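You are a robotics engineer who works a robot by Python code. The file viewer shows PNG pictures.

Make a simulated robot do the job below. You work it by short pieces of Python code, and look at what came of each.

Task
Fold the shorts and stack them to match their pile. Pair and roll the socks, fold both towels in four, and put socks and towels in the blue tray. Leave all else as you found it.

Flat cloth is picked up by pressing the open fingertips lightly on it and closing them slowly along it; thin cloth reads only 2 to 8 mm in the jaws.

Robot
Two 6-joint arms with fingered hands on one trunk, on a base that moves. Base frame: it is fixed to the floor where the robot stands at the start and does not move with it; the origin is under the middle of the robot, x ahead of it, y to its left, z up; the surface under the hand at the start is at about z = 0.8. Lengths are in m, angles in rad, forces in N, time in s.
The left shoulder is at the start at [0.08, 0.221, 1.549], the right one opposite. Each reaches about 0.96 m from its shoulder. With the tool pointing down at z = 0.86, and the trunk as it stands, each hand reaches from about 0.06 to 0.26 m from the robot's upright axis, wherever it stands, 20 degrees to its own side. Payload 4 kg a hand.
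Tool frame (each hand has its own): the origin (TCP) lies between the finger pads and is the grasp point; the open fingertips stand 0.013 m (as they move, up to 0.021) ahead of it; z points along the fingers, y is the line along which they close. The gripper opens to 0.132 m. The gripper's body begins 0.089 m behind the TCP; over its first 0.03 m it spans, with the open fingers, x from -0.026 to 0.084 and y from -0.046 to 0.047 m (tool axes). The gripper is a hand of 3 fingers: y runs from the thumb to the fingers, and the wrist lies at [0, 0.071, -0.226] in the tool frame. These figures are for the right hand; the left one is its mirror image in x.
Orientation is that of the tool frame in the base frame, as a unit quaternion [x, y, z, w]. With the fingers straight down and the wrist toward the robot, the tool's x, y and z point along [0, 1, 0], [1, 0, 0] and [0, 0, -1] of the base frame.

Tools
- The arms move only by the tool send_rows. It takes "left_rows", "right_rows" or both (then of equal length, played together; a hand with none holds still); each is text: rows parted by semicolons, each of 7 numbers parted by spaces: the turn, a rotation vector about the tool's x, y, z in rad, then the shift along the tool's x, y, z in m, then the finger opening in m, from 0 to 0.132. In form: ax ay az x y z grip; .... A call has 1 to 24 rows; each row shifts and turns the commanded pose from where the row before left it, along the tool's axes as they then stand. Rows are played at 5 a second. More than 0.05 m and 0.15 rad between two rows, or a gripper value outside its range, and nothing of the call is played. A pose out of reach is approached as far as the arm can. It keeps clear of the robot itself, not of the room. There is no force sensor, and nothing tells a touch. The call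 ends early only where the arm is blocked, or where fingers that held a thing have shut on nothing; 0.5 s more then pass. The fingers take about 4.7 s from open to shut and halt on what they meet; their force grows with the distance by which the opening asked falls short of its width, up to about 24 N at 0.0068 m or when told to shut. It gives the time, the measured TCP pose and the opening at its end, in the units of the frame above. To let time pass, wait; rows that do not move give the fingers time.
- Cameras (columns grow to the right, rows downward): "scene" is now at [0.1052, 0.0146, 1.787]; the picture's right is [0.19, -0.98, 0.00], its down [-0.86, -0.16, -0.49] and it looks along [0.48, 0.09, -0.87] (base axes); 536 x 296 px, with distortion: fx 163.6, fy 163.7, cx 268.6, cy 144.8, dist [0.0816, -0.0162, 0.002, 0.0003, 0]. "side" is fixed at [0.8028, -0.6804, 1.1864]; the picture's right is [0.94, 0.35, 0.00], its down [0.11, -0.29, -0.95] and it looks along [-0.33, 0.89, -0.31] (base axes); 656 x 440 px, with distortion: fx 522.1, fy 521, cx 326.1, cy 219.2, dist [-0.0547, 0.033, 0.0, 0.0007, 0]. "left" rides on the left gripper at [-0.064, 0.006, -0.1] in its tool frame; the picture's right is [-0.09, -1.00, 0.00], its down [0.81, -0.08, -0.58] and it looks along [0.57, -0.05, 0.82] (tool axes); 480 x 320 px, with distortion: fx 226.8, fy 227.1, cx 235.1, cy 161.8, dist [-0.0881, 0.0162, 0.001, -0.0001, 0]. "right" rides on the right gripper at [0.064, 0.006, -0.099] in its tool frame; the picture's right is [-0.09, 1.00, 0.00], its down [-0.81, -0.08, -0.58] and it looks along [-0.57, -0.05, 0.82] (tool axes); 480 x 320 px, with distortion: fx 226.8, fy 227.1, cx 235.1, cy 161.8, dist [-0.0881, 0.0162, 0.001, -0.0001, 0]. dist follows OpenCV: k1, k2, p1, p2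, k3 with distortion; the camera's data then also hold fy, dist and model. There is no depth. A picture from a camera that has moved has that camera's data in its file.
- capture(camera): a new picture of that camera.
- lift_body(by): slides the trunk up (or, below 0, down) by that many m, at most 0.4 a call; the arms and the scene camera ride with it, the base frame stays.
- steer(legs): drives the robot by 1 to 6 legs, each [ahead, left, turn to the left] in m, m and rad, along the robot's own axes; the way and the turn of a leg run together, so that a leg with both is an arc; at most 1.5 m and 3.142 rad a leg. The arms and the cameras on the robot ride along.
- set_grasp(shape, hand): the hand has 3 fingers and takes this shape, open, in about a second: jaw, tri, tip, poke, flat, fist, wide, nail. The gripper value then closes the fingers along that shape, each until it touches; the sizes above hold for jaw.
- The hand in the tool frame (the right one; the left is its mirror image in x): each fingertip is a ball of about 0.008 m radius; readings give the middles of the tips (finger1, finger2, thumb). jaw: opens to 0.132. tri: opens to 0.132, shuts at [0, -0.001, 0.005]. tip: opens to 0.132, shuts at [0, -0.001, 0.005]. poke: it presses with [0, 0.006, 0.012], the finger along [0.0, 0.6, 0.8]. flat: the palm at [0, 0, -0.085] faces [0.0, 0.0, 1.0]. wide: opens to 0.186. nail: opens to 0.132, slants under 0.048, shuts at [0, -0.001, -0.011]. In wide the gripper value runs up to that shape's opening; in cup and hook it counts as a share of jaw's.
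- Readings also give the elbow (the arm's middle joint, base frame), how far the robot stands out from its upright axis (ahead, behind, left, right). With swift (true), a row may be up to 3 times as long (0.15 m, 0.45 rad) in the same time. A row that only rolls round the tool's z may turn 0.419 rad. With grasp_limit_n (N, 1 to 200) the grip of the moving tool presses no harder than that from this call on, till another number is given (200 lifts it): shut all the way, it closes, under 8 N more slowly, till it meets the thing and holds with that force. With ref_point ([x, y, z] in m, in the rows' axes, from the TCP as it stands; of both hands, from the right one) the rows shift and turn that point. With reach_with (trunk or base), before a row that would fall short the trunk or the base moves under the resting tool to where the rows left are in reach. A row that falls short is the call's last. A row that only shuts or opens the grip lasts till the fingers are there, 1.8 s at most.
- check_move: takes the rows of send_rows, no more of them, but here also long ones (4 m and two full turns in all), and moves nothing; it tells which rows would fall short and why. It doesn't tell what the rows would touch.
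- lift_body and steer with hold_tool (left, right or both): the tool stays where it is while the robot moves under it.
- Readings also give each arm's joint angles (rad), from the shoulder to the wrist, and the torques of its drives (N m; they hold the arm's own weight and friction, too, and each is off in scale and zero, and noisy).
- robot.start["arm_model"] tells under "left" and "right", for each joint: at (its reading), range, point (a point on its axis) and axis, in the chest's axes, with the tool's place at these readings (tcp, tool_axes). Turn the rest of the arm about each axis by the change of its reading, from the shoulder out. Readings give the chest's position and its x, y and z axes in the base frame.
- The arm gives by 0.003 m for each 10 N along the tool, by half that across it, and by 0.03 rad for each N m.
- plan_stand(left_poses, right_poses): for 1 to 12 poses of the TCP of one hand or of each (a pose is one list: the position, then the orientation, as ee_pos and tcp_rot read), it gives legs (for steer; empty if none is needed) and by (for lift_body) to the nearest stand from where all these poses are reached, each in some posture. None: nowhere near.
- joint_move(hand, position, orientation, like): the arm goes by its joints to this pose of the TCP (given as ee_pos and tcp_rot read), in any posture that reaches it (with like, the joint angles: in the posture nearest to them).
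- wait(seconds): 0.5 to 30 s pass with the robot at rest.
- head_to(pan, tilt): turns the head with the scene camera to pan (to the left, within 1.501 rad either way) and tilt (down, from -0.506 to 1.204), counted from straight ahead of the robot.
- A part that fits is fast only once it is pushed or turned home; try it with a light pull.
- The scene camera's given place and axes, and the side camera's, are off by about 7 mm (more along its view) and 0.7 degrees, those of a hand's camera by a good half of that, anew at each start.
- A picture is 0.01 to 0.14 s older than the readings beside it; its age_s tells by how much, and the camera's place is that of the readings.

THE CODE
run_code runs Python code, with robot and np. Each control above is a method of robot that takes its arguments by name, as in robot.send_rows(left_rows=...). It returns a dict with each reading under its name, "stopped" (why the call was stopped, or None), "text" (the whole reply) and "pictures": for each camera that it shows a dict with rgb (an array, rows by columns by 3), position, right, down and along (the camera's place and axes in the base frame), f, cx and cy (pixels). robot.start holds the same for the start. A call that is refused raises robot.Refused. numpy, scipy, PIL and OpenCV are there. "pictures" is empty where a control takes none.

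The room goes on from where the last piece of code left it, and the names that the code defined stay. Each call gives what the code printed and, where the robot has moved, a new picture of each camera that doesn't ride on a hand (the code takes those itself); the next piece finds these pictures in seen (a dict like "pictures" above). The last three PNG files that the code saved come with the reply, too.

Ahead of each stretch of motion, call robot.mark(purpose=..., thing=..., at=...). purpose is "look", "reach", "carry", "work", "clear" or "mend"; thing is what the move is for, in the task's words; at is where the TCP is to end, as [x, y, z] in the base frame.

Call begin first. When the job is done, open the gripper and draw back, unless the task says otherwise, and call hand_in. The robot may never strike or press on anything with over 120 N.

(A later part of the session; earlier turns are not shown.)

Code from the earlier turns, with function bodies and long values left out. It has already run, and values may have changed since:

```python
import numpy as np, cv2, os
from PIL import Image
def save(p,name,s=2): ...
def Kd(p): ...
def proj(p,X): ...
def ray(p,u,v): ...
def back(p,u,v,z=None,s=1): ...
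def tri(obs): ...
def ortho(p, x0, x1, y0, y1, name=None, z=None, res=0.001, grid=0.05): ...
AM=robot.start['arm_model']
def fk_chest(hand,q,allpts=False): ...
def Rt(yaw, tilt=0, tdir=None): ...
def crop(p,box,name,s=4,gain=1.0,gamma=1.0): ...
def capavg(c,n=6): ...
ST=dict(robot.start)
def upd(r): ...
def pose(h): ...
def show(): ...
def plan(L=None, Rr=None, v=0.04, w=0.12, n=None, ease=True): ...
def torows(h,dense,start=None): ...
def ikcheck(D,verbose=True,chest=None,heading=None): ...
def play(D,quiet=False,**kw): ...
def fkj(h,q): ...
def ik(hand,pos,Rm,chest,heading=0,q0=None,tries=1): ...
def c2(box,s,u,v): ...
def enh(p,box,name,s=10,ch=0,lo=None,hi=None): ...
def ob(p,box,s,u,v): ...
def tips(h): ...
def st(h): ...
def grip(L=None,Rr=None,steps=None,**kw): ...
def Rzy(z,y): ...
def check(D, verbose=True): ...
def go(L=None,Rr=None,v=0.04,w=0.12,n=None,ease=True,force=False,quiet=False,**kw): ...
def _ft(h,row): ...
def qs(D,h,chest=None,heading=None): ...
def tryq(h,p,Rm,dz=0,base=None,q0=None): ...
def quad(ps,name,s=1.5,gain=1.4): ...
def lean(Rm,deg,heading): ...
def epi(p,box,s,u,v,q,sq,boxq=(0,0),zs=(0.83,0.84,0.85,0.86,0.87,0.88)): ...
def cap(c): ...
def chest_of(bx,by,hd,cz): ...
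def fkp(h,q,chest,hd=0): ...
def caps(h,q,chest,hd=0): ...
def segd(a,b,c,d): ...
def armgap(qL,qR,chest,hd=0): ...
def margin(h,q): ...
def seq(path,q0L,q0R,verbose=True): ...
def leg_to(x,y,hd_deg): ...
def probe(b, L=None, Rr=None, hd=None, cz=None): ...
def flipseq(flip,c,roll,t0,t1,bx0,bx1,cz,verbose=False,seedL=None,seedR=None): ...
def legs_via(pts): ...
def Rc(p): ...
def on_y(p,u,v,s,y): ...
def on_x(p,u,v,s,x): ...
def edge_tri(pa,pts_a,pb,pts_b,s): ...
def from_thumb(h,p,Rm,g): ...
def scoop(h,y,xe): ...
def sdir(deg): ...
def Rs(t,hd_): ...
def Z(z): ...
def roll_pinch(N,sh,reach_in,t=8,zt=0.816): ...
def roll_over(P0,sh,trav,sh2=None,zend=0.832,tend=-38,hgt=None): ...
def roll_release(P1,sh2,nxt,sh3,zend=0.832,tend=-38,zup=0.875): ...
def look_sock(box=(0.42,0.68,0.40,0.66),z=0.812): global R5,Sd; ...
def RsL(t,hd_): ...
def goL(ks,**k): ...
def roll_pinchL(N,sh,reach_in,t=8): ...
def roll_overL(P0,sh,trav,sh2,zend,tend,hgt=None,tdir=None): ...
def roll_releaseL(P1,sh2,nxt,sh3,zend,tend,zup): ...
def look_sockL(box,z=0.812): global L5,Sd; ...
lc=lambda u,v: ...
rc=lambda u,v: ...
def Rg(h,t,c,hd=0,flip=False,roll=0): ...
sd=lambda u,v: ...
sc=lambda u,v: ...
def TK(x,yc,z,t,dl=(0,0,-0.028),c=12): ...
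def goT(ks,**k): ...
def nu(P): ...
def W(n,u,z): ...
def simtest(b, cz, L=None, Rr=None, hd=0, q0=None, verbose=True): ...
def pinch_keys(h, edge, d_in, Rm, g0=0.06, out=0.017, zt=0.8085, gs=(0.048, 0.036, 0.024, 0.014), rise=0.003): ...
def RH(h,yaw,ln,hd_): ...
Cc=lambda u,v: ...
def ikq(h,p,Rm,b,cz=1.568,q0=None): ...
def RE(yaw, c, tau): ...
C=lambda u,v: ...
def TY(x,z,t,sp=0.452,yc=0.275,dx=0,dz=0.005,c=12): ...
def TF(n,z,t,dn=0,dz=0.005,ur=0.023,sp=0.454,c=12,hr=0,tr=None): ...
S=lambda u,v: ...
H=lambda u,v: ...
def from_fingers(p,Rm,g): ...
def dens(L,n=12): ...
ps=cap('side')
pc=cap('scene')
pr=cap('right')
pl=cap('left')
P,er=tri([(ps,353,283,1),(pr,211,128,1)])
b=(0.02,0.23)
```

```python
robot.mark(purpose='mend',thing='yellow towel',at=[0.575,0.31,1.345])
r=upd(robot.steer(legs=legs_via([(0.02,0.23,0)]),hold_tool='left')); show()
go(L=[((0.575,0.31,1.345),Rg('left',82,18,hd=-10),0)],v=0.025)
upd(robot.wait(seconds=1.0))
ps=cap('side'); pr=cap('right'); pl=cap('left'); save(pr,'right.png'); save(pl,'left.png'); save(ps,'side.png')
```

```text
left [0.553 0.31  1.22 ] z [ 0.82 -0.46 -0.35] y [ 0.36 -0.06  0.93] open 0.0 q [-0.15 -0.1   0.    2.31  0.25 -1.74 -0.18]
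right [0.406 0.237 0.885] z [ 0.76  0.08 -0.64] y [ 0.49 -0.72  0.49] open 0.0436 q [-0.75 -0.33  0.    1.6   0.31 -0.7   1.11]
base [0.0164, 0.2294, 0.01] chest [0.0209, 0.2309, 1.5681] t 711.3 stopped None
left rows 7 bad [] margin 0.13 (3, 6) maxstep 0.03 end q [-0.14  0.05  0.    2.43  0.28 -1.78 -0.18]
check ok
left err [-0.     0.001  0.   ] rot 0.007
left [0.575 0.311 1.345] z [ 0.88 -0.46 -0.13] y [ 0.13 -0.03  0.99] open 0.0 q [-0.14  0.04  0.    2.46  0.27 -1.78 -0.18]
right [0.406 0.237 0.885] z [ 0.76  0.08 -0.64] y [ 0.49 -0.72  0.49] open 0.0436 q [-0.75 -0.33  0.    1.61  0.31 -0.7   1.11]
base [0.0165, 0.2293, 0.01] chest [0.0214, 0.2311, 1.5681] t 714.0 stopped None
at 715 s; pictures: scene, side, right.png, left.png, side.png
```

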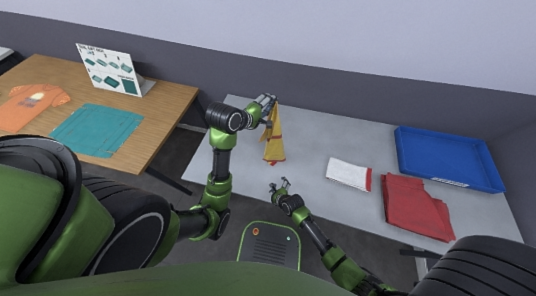

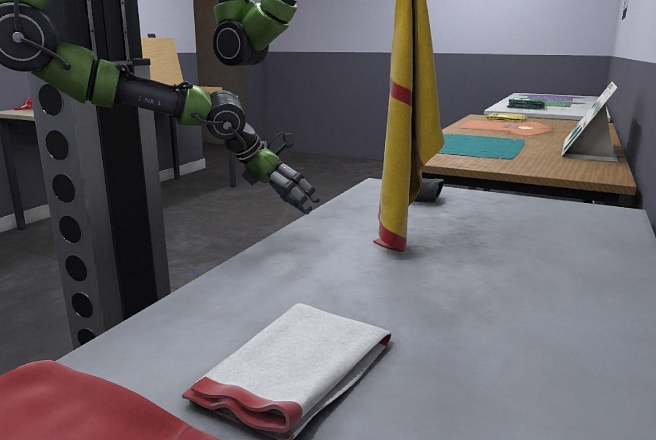

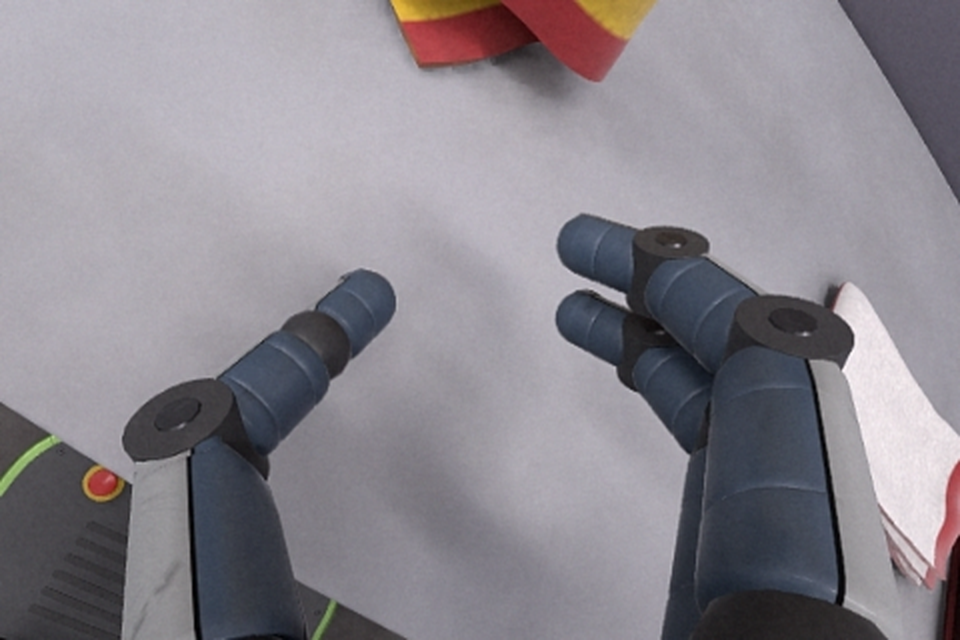

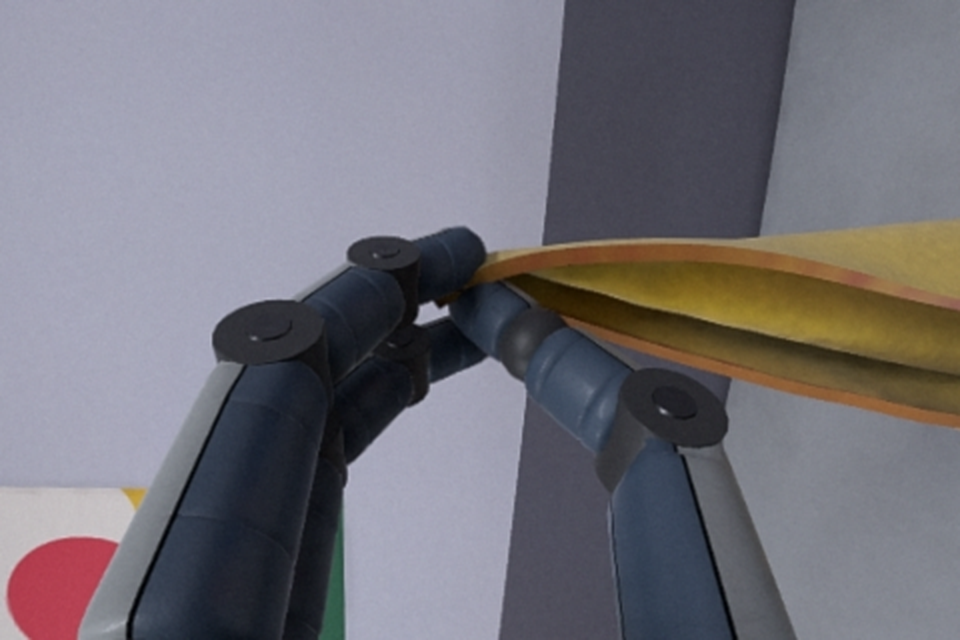

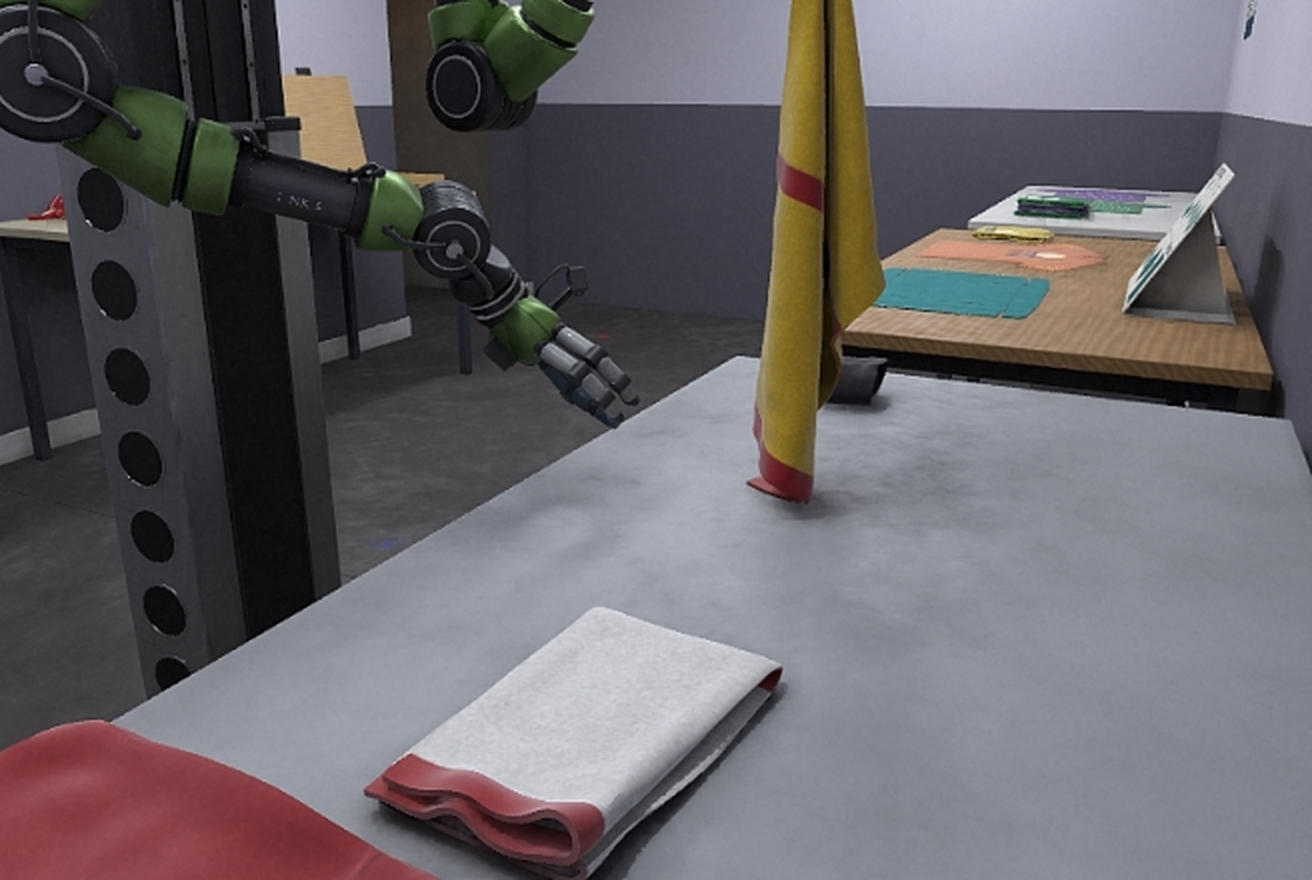

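```python
show()
ps=capavg('side',4); pc=capavg('scene',6); pr=cap('right')
crop(ps,(350,150,450,270),'a.png',8,1.3)
crop(pc,(240,95,310,180),'b.png',11,1.3)
print(pc['position'],pc['along'])
```

```text
left [0.575 0.311 1.345] z [ 0.88 -0.46 -0.13] y [ 0.13 -0.03  0.99] open 0.0 q [-0.14  0.04  0.    2.46  0.27 -1.78 -0.18]
right [0.406 0.238 0.885] z [ 0.76  0.08 -0.64] y [ 0.49 -0.72  0.49] open 0.0436 q [-0.75 -0.33  0.    1.61  0.31 -0.7   1.11]
base [0.0165, 0.2293, 0.01] chest [0.0214, 0.2311, 1.5681] t 715.0 stopped None
[0.12  0.245 1.807] [ 0.481  0.095 -0.872]
at 718 s; pictures: a.png, b.png
```

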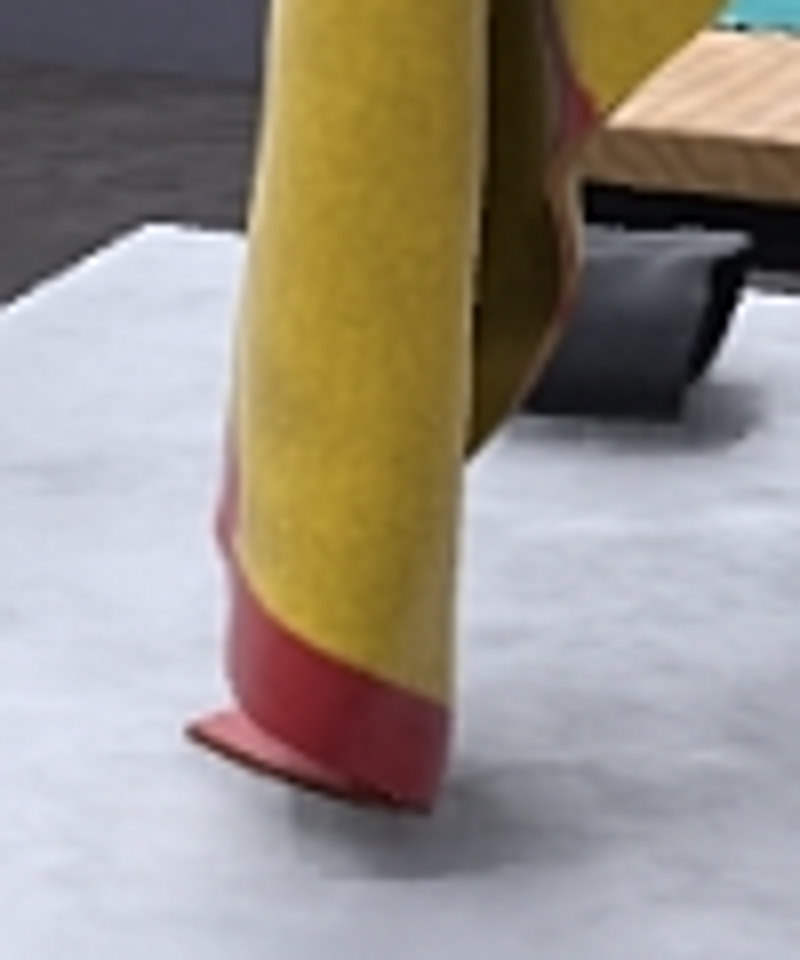

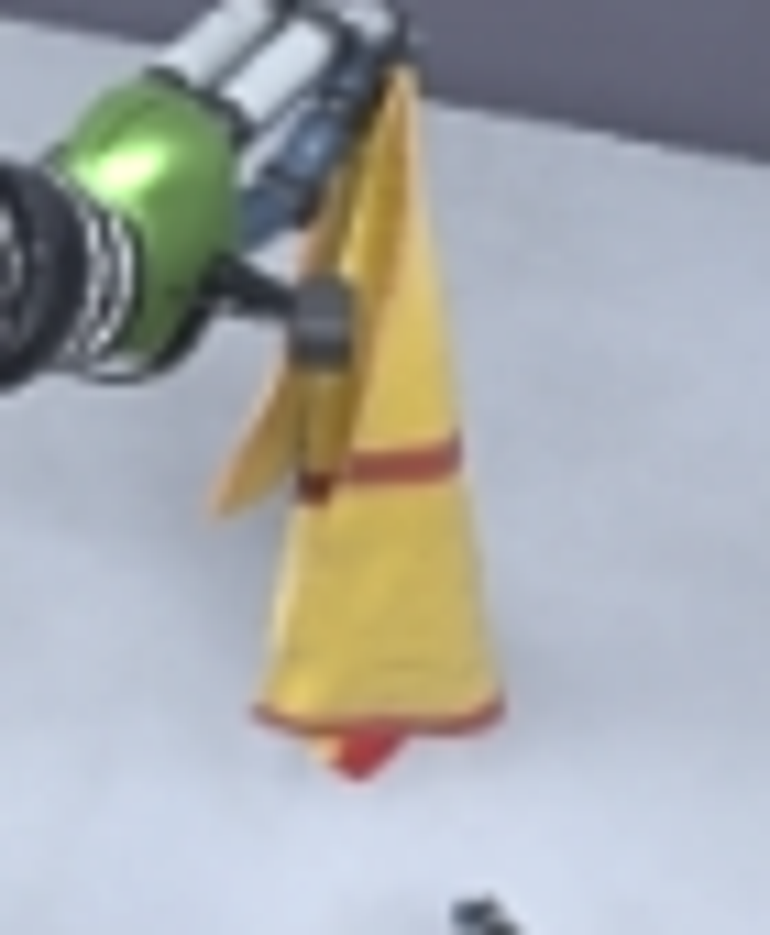

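```python
def sc(u,v): return (pc,240+(u+.5)/11-.5,95+(v+.5)/11-.5,1)
def sd(u,v): return (ps,350+(u+.5)/8-.5,150+(v+.5)/8-.5,1)
print('E',tri([sc(358,780),sd(185,732)]),tri([(pr,420,67,2),sd(185,732)]),tri([(pr,420,67,2),sc(358,780)]))
print('D',tri([sc(255,714),sd(220,535)]))
print('fold',tri([sc(500,722),sd(430,810)]),tri([(pr,598,80,2),sd(430,810)]))
crop(pr,(170,0,350,60),'a.png',6,1.3)
print(pr['position'],pr['along'])
```

```text
E (array([0.526, 0.301, 0.798]), [0.0023, 0.0023]) (array([0.527, 0.296, 0.801]), [0.0031, 0.0031]) (array([0.524, 0.299, 0.808]), [0.0025, 0.0025])
D (array([0.527, 0.361, 0.838]), [0.0132, 0.0132])
fold (array([0.592, 0.229, 0.806]), [0.0137, 0.0137]) (array([0.605, 0.217, 0.815]), [0.0037, 0.0037])
[0.359 0.271 0.989] [ 0.353 -0.29  -0.889]
at 718 s; pictures: a.png
```

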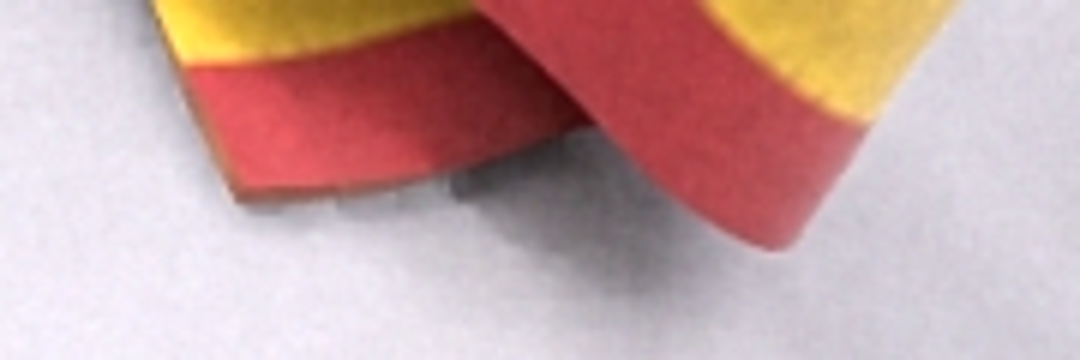

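```python
print(back(pc,262.7,159.5,0.86),back(pc,262.7,159.5,0.85))
robot.mark(purpose='mend',thing='yellow towel',at=[0.485,0.19,1.33])
r=upd(robot.steer(legs=legs_via([(-0.075,0.229,0)]))); show()
go(L=[((0.487,0.19,1.33),Rg('left',82,18,hd=15),0)],Rr=[((0.36,0.13,0.93),lean(Rt(-70),60,15),0.045)],v=0.025,w=0.08)
upd(robot.wait(seconds=1.0))
ps=capavg('side',3); pc=capavg('scene',4); pr=cap('right'); pl=cap('left'); save(pr,'right.png')
crop(ps,(280,120,450,290),'a.png',5,1.3)
crop(pc,(240,95,320,180),'b.png',10,1.3)
```

```text
[0.531 0.364 0.86 ] [0.535 0.365 0.85 ]
left [0.487 0.307 1.344] z [ 0.87 -0.47 -0.13] y [ 0.14 -0.03  0.99] open 0.0 q [-0.14  0.04  0.    2.46  0.27 -1.78 -0.18]
right [0.318 0.235 0.884] z [ 0.76  0.07 -0.64] y [ 0.49 -0.72  0.49] open 0.0436 q [-0.75 -0.33  0.    1.6   0.31 -0.7   1.11]
base [-0.0727, 0.2287, 0.0] chest [-0.0664, 0.2311, 1.5681] t 720.1 stopped None
left rows 8 bad [] margin 0.13 (3, 0) maxstep 0.11 end q [-0.75  0.17  0.    2.22 -0.43 -1.75  0.5 ]
right rows 8 bad [] margin 0.72 (1, 5) maxstep 0.17 end q [-0.02 -0.43  0.    1.61  1.28 -0.94  0.13]
check ok
left err [-0.003 -0.001  0.001] rot 0.003
right err [-0.002 -0.     0.001] rot 0.004
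left [0.484 0.189 1.331] z [ 0.99 -0.06 -0.13] y [0.13 0.04 0.99] open 0.0 q [-0.76  0.16  0.    2.24 -0.43 -1.75  0.5 ]
right [0.358 0.13  0.931] z [ 0.84  0.23 -0.5 ] y [ 0.3  -0.95  0.07] open 0.0436 q [-0.01 -0.43  0.    1.62  1.29 -0.95  0.12]
base [-0.0727, 0.2287, 0.0] chest [-0.0694, 0.2301, 1.5681] t 722.4 stopped None
at 724 s; pictures: scene, side, right.png, a.png, b.png
```

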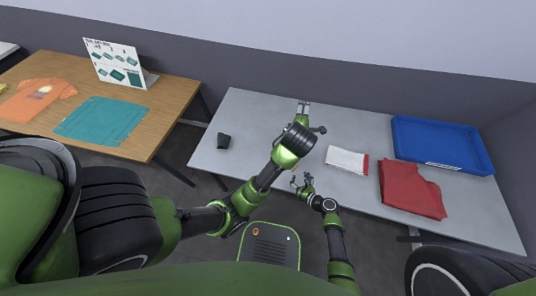

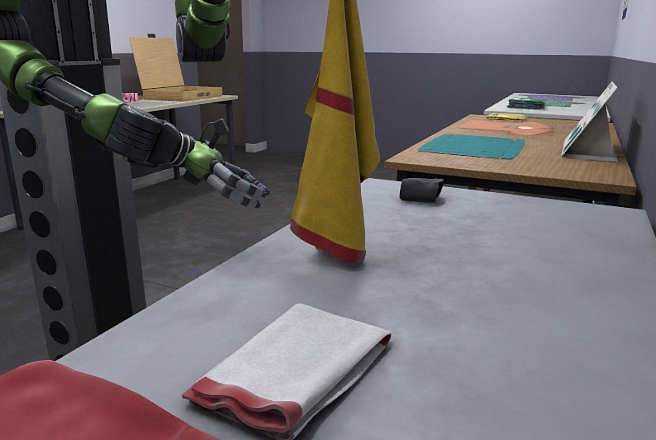

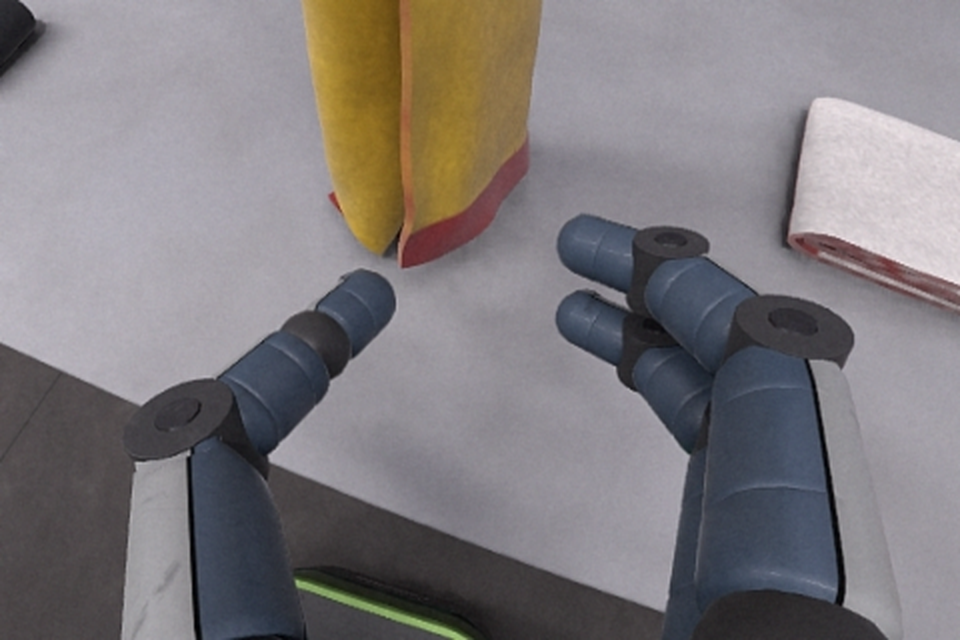

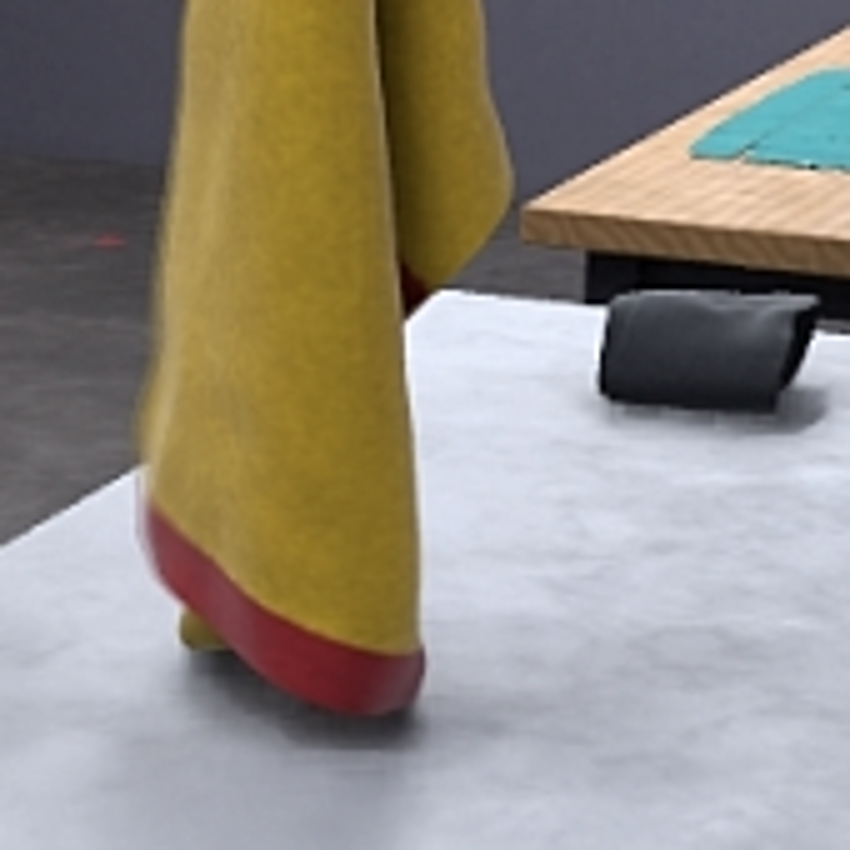

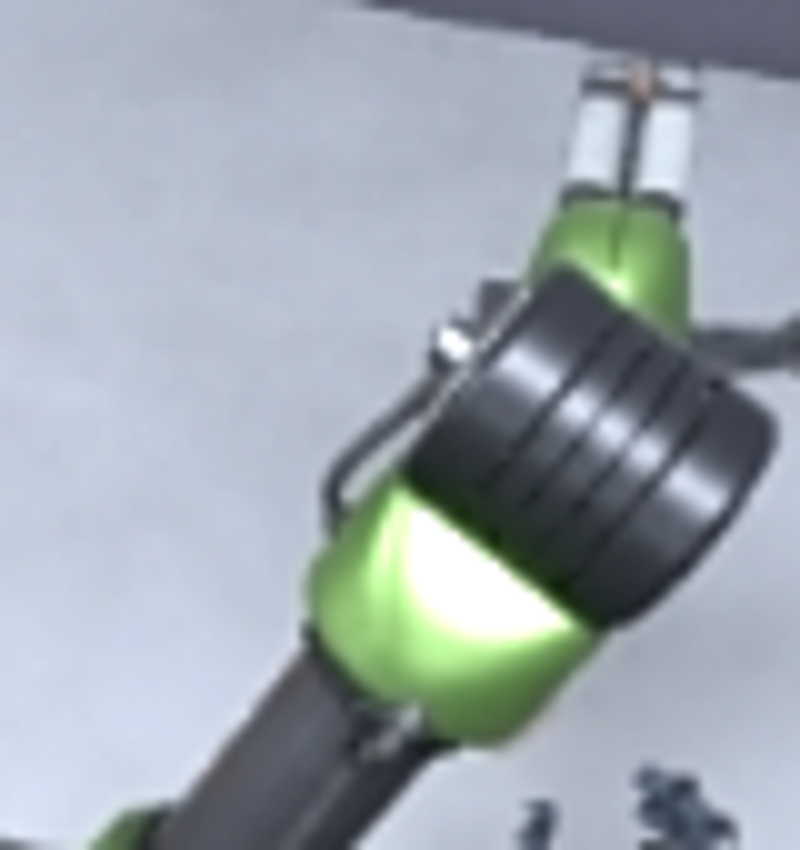

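```python
import time
time.sleep(2)
ps=cap('side'); pr=cap('right'); 
crop(ps,(270,160,390,280),'a.png',8,1.4)
crop(pr,(130,0,290,160),'b.png',6,1.4)
time.sleep(0.4); ps2=cap('side'); pr2=cap('right')
crop(pr2,(130,0,290,160),'c.png',6,1.4)
```

```text
at 727 s; pictures: a.png, b.png, c.png
```

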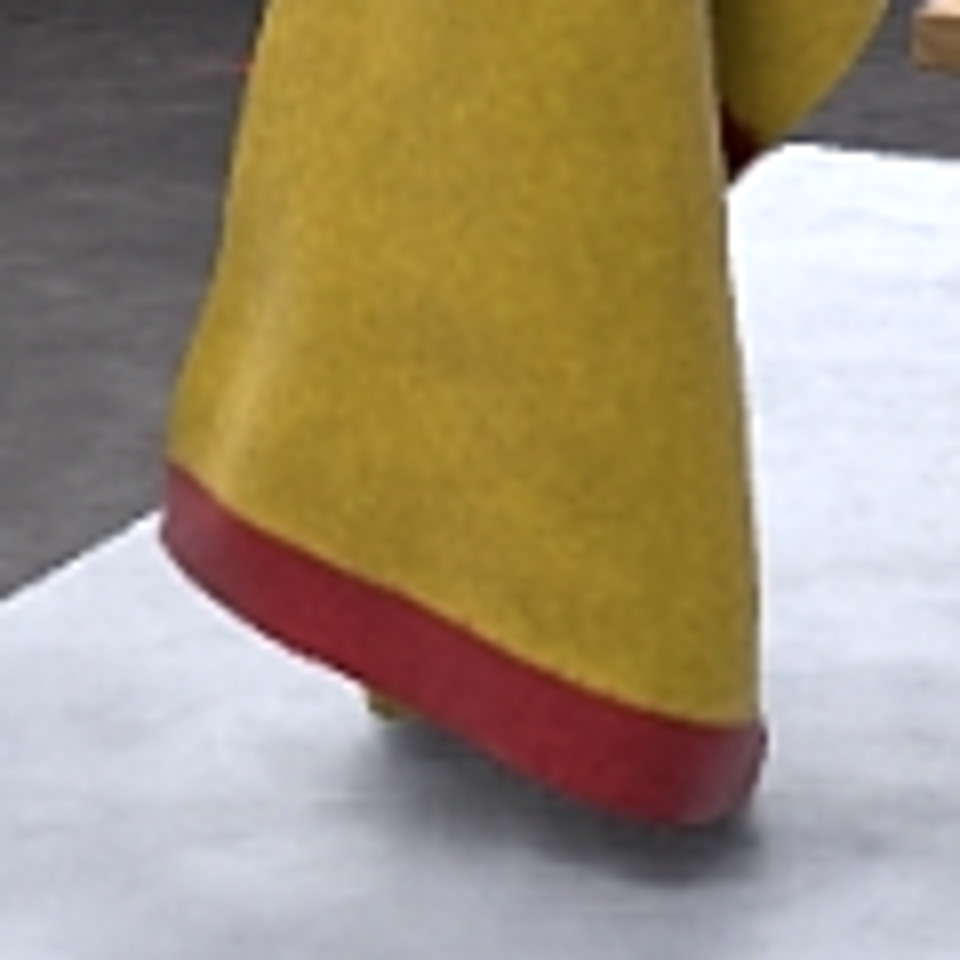

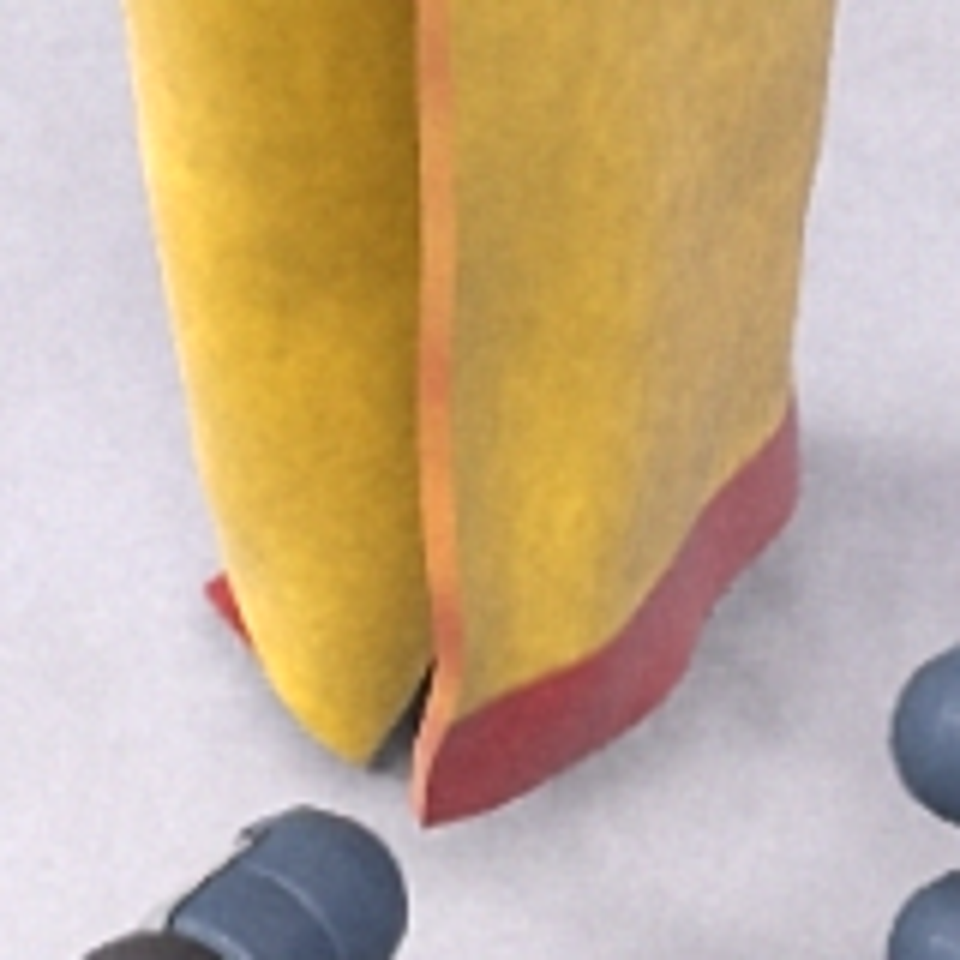

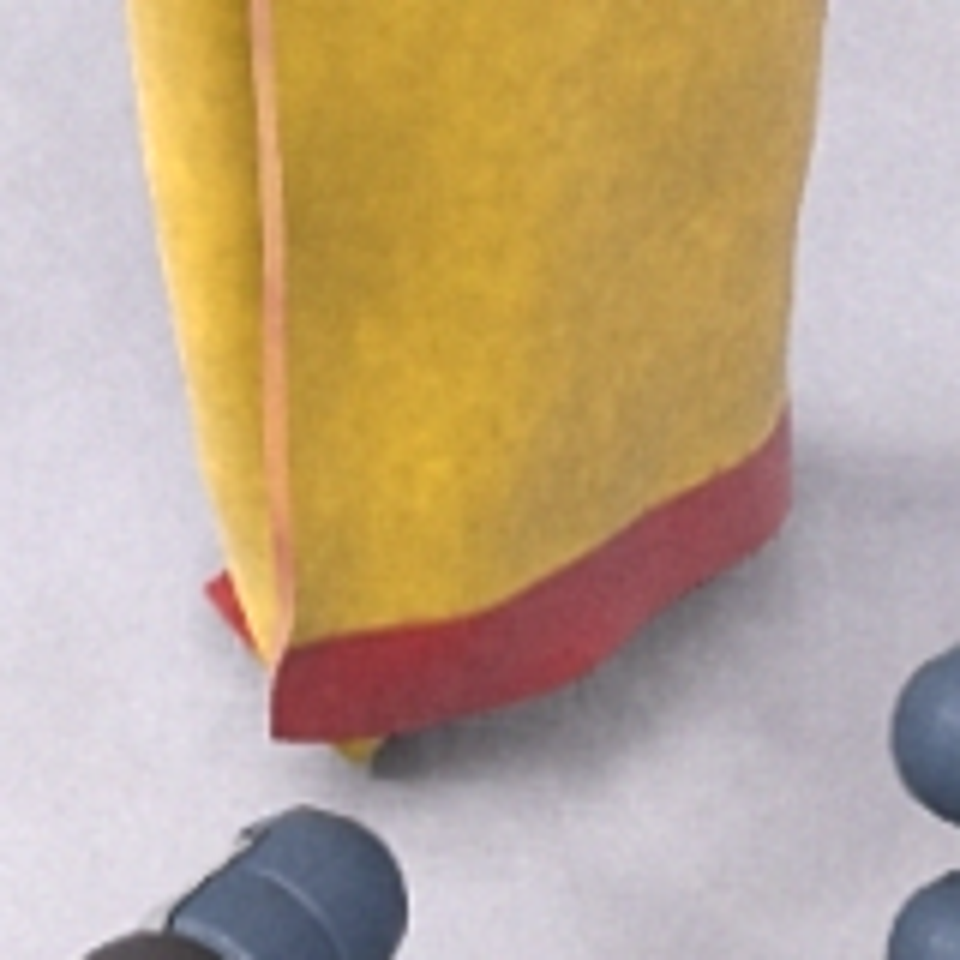

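```python
upd(robot.wait(seconds=4))
seq=[]
for i in range(6):
    seq.append(cap('right')); time.sleep(0.15)
ims=[np.clip(p['rgb'][0:160,130:290]*1.4,0,255).astype(np.uint8) for p in seq]
im=np.vstack([np.hstack(ims[:3]),np.hstack(ims[3:])]); Image.fromarray(im).resize((480*3,320*3),Image.BICUBIC).save('a.png')
ps=cap('side'); pr=cap('right'); crop(ps,(270,160,390,280),'b.png',8,1.4);crop(pr,(130,0,290,160),'c.png',6,1.4)
```

```text
at 731 s; pictures: scene, side, a.png, b.png, c.png
```

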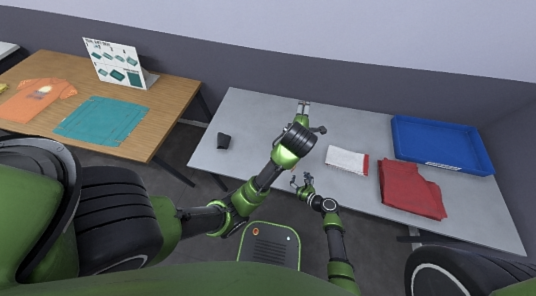

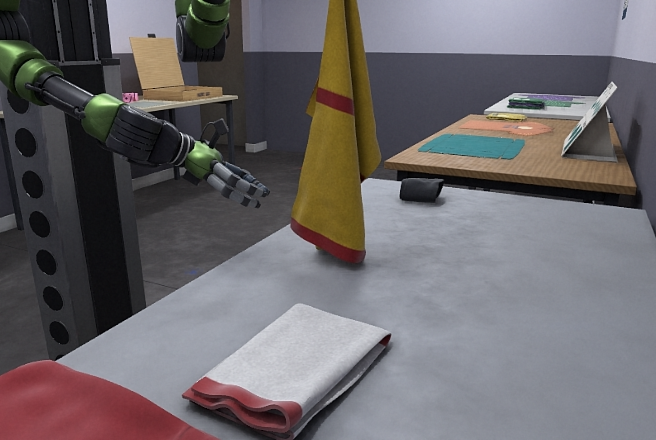

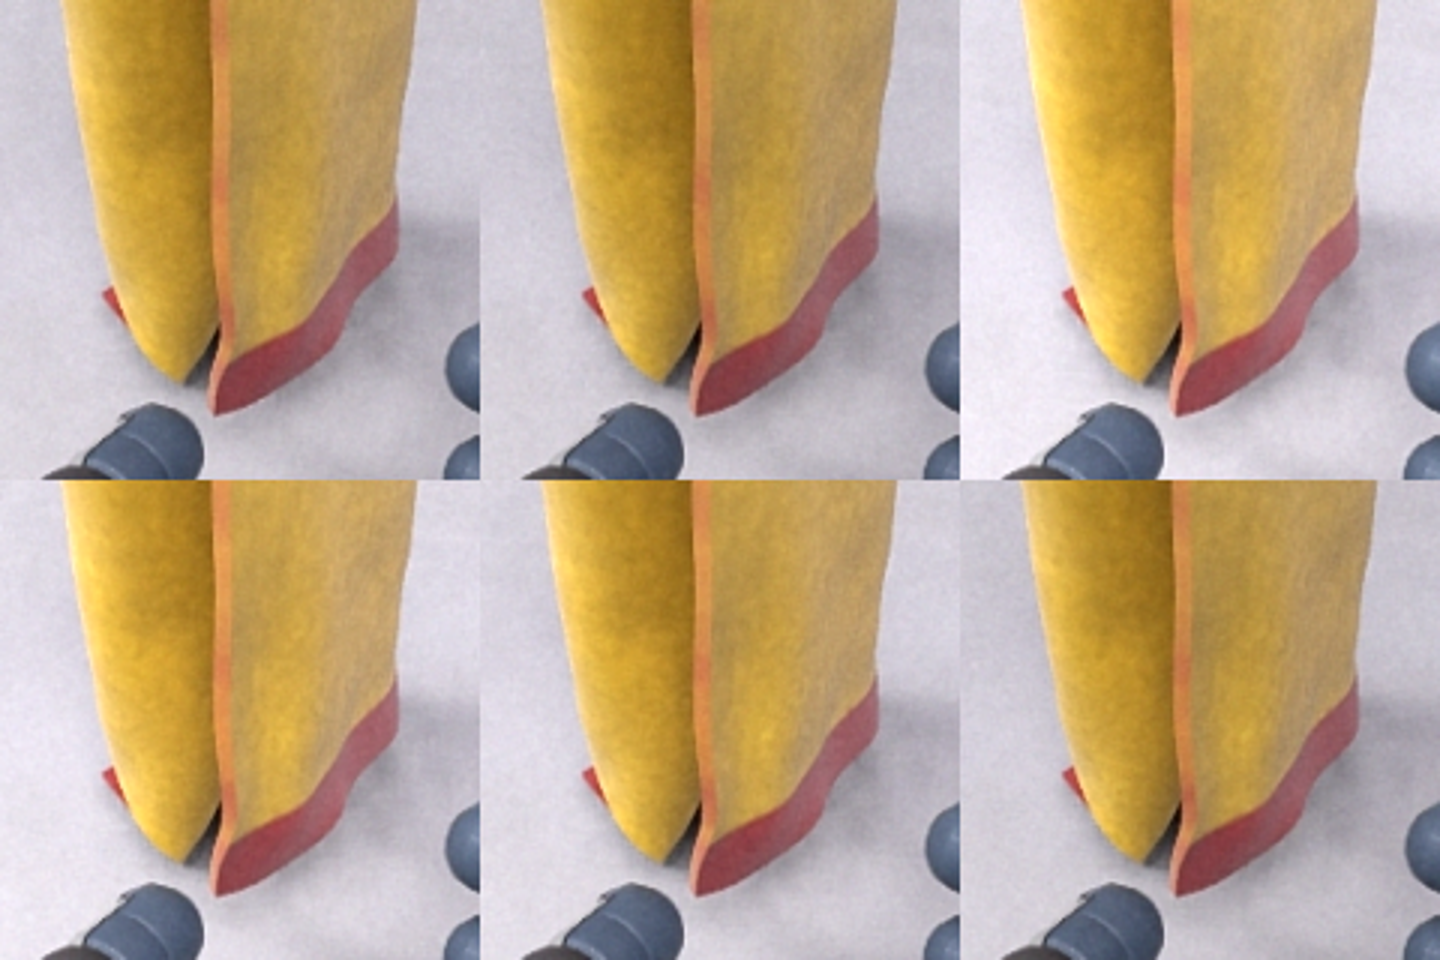

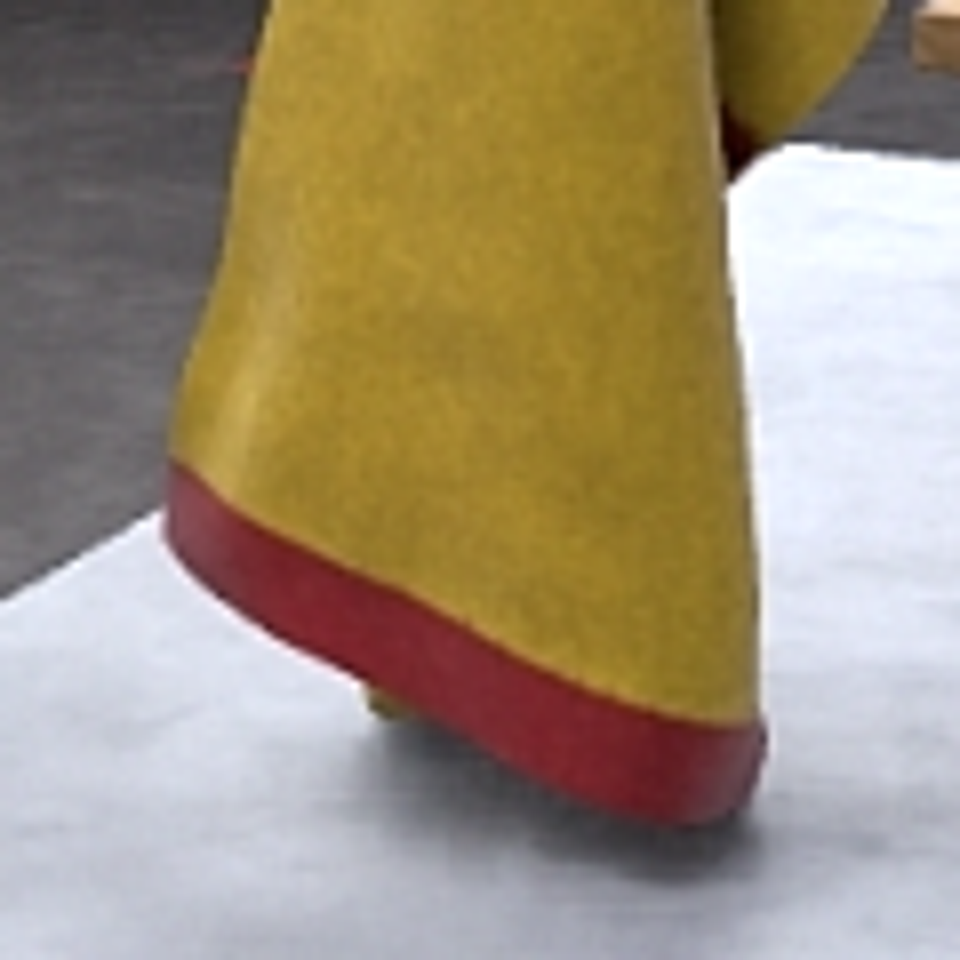

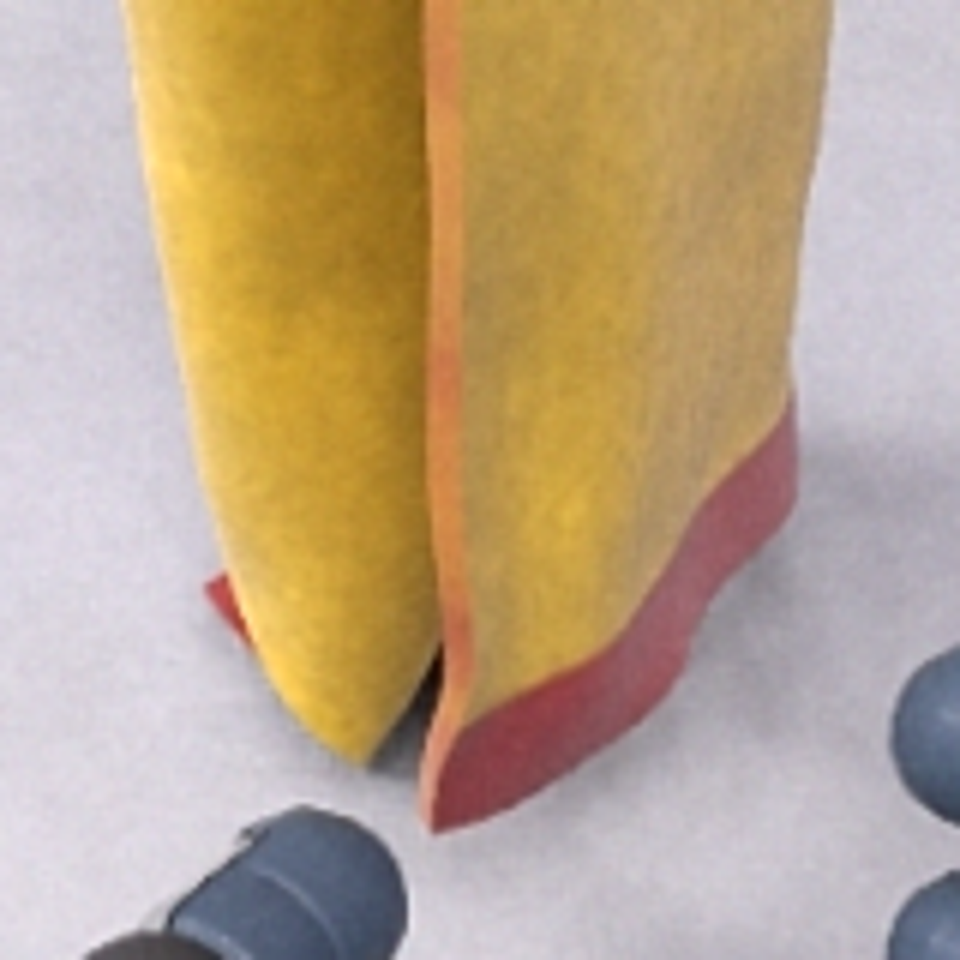

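```python
def rr_(u,v): return (pr,130+(u+.5)/6-.5,(v+.5)/6-.5,1)
def sd(u,v): return (ps,270+(u+.5)/8-.5,160+(v+.5)/8-.5,1)
print('D tip',tri([rr_(432,830),sd(165,535)]))
print('band top',tri([rr_(462,730),sd(172,458)]))
print('pleat tip',tri([rr_(362,768),sd(380,718)]))
print('fold bottom',tri([rr_(795,505),sd(700,825)]))
for u,v in ((435,830),(550,785),(660,700),(710,600)):
    print([back(pr,130+u/6,v/6,z).round(3) for z in (0.85,0.84,0.83)])
print(tips('right'))
```

```text
D tip (array([0.398, 0.173, 0.857]), [0.0025, 0.0025])
band top (array([0.403, 0.167, 0.879]), [0.0023, 0.0023])
pleat tip (array([0.438, 0.21 , 0.802]), [0.0026, 0.0026])
fold bottom (array([0.535, 0.143, 0.808]), [0.0066, 0.0066])
[array([0.404, 0.176, 0.85 ]), array([0.409, 0.179, 0.84 ]), array([0.415, 0.183, 0.83 ])]
[array([0.417, 0.161, 0.85 ]), array([0.423, 0.163, 0.84 ]), array([0.429, 0.166, 0.83 ])]
[array([0.437, 0.148, 0.85 ]), array([0.444, 0.149, 0.84 ]), array([0.452, 0.151, 0.83 ])]
[array([0.46 , 0.145, 0.85 ]), array([0.469, 0.146, 0.84 ]), array([0.477, 0.148, 0.83 ])]
[[0.376 0.104 0.941]
 [0.366 0.099 0.92 ]
 [0.352 0.161 0.927]]
at 731 s; pictures: none, as the robot has not moved
```

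```python
RD=lean(Rt(-100),65,-10)
robot.mark(purpose='reach',thing='yellow towel',at=[0.42,0.158,0.876])
go(Rr=[((0.372,0.168,0.895),RD,0.042)],v=0.025,w=0.1)
ps=cap('side'); pr=cap('right'); save(pr,'right.png'); crop(ps,(230,160,390,280),'b.png',6,1.4); print(tips('right'))
```

```text
right rows 6 bad [(4, 0.046), (5, 0.196)] margin 0.00 (4, 4) maxstep 0.89 end q [-0.87 -0.31  0.    1.2   2.86 -0.43 -1.81]
right hand would fall short: row 5, 6 (row 5: joint 4 at its end (1 is at the shoulder); short by 0.003 m and 0.035 rad; another posture of the arm reaches the last pose; with reach_with the robot looks for a place from which the rows are in reach)
Traceback (most recent call last):
  File "code251", line 3, in <module>
    go(Rr=[((0.372,0.168,0.895),RD,0.042)],v=0.025,w=0.1)
    ~~^^^^^^^^^^^^^^^^^^^^^^^^^^^^^^^^^^^^^^^^^^^^^^^^^^^
  File "code20", line 13, in go
    if not b and not force: raise Exception('not in reach')
                            ^^^^^^^^^^^^^^^^^^^^^^^^^^^^^^^
Exception: not in reach
at 731 s; pictures: scene, side
```

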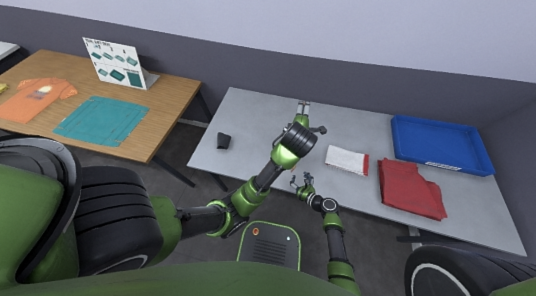

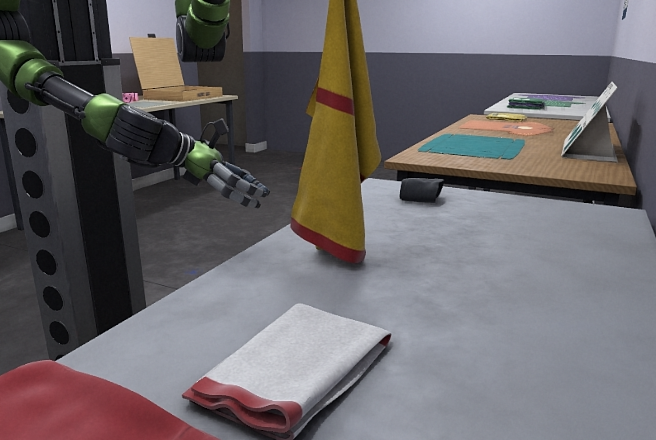

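```python
b=ST['robot x, y, heading'][:2]
print(np.array(AM['right']['range']).round(2))
for yaw in (-75,-85,-95):
    for ln,hh in ((45,5),(55,5),(55,15),(65,10),(65,20),(75,15)):
        Rm=lean(Rt(yaw),ln,hh)
        q,e,m=ikq('right',(0.42,0.158,0.876),Rm,b); print(yaw,ln,hh,q.round(2),np.round(e,4),round(m,2),'y',Rm[:,1].round(2))
```

```text
[[-1.87  1.87]
 [-1.15  2.16]
 [ 0.    0.  ]
 [ 0.03  2.57]
 [-2.86  2.86]
 [-2.01  2.01]
 [-3.    3.  ]]
-75 45 5 [-0.25 -0.19  0.    1.42  0.94 -0.75  0.72] 0.0001 0.96 y [ 0.21 -0.97  0.12]
-75 55 5 [-0.27 -0.22  0.    1.35  1.2  -0.59  0.35] 0.0 0.93 y [ 0.19 -0.97  0.14]
-75 55 15 [-0.14 -0.19  0.    1.29  1.36 -0.82  0.2 ] 0.0 0.96 y [ 0.26 -0.97 -0.  ]
-75 65 10 [-0.2  -0.2   0.    1.2   1.66 -0.67 -0.21] 0.0 0.95 y [ 0.21 -0.97  0.08]
-75 65 20 [-0.06 -0.15  0.    1.11  1.65 -0.96 -0.2 ] 0.0 1.01 y [ 0.31 -0.95 -0.08]
-75 75 15 [-0.12 -0.12  0.    0.95  1.93 -0.92 -0.61] 0.0 0.92 y [ 0.26 -0.97  0.  ]
-85 45 5 [-0.25 -0.2   0.    1.4   1.1  -0.66  0.71] 0.0 0.95 y [ 0.09 -1.   -0.  ]
-85 55 5 [-0.27 -0.22  0.    1.32  1.45 -0.55  0.26] 0.0 0.93 y [ 0.09 -1.   -0.  ]
-85 55 15 [-0.14 -0.19  0.    1.26  1.55 -0.79  0.17] 0.0 0.96 y [ 0.16 -0.98 -0.14]
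-85 65 10 [-0.2  -0.19  0.    1.15  1.88 -0.71 -0.27] 0.0001 0.96 y [ 0.14 -0.99 -0.08]
-85 65 20 [-0.06 -0.13  0.    1.05  1.81 -0.99 -0.19] 0.0001 1.02 y [ 0.23 -0.95 -0.23]
-85 75 15 [-0.12 -0.09  0.    0.87  2.08 -1.   -0.6 ] 0.0 0.78 y [ 0.21 -0.96 -0.17]
-95 45 5 [-0.26 -0.21  0.    1.38  1.29 -0.57  0.68] 0.0 0.94 y [-0.04 -0.99 -0.12]
-95 55 5 [-0.28 -0.22  0.    1.28  1.73 -0.52  0.14] 0.0 0.93 y [-0.01 -0.99 -0.14]
-95 55 15 [-0.15 -0.19  0.    1.22  1.75 -0.77  0.15] 0.0 0.96 y [ 0.05 -0.96 -0.28]
-95 65 10 [-0.21 -0.18  0.    1.09  2.09 -0.75 -0.32] 0.0 0.77 y [ 0.06 -0.97 -0.23]
-95 65 20 [-0.07 -0.12  0.    1.    1.97 -1.02 -0.18] 0.0 0.89 y [ 0.14 -0.91 -0.38]
-95 75 15 [-0.13 -0.06  0.    0.78  2.23 -1.09 -0.58] 0.0 0.63 y [ 0.16 -0.93 -0.33]
at 731 s; pictures: none, as the robot has not moved
```

```python
RD=lean(Rt(-88),55,7)
robot.mark(purpose='reach',thing='yellow towel',at=[0.42,0.161,0.876])
go(Rr=[((0.374,0.166,0.893),RD,0.042)],v=0.025,w=0.1)
ps=cap('side'); pr=cap('right'); save(pr,'right.png'); crop(ps,(230,160,390,280),'b.png',6,1.4); print(tips('right'))
```

```text
right rows 4 bad [] margin 0.74 (1, 0) maxstep 0.15 end q [-0.33 -0.34  0.    1.45  1.55 -0.51  0.26]
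check ok
right err [ 0.    -0.001  0.001] rot 0.004
left [0.484 0.19  1.331] z [ 0.99 -0.06 -0.13] y [0.13 0.04 0.99] open 0.0 q [-0.76  0.16  0.    2.24 -0.43 -1.75  0.5 ]
right [0.374 0.166 0.893] z [ 0.81  0.1  -0.57] y [ 0.07 -0.99 -0.07] open 0.042 q [-0.33 -0.35  0.    1.46  1.56 -0.51  0.25]
base [-0.0727, 0.2287, 0.0] chest [-0.0691, 0.2302, 1.5681] t 732.4 stopped None
[[0.387 0.137 0.898]
 [0.373 0.137 0.88 ]
 [0.375 0.195 0.894]]
at 732 s; pictures: scene, side, right.png, b.png
```

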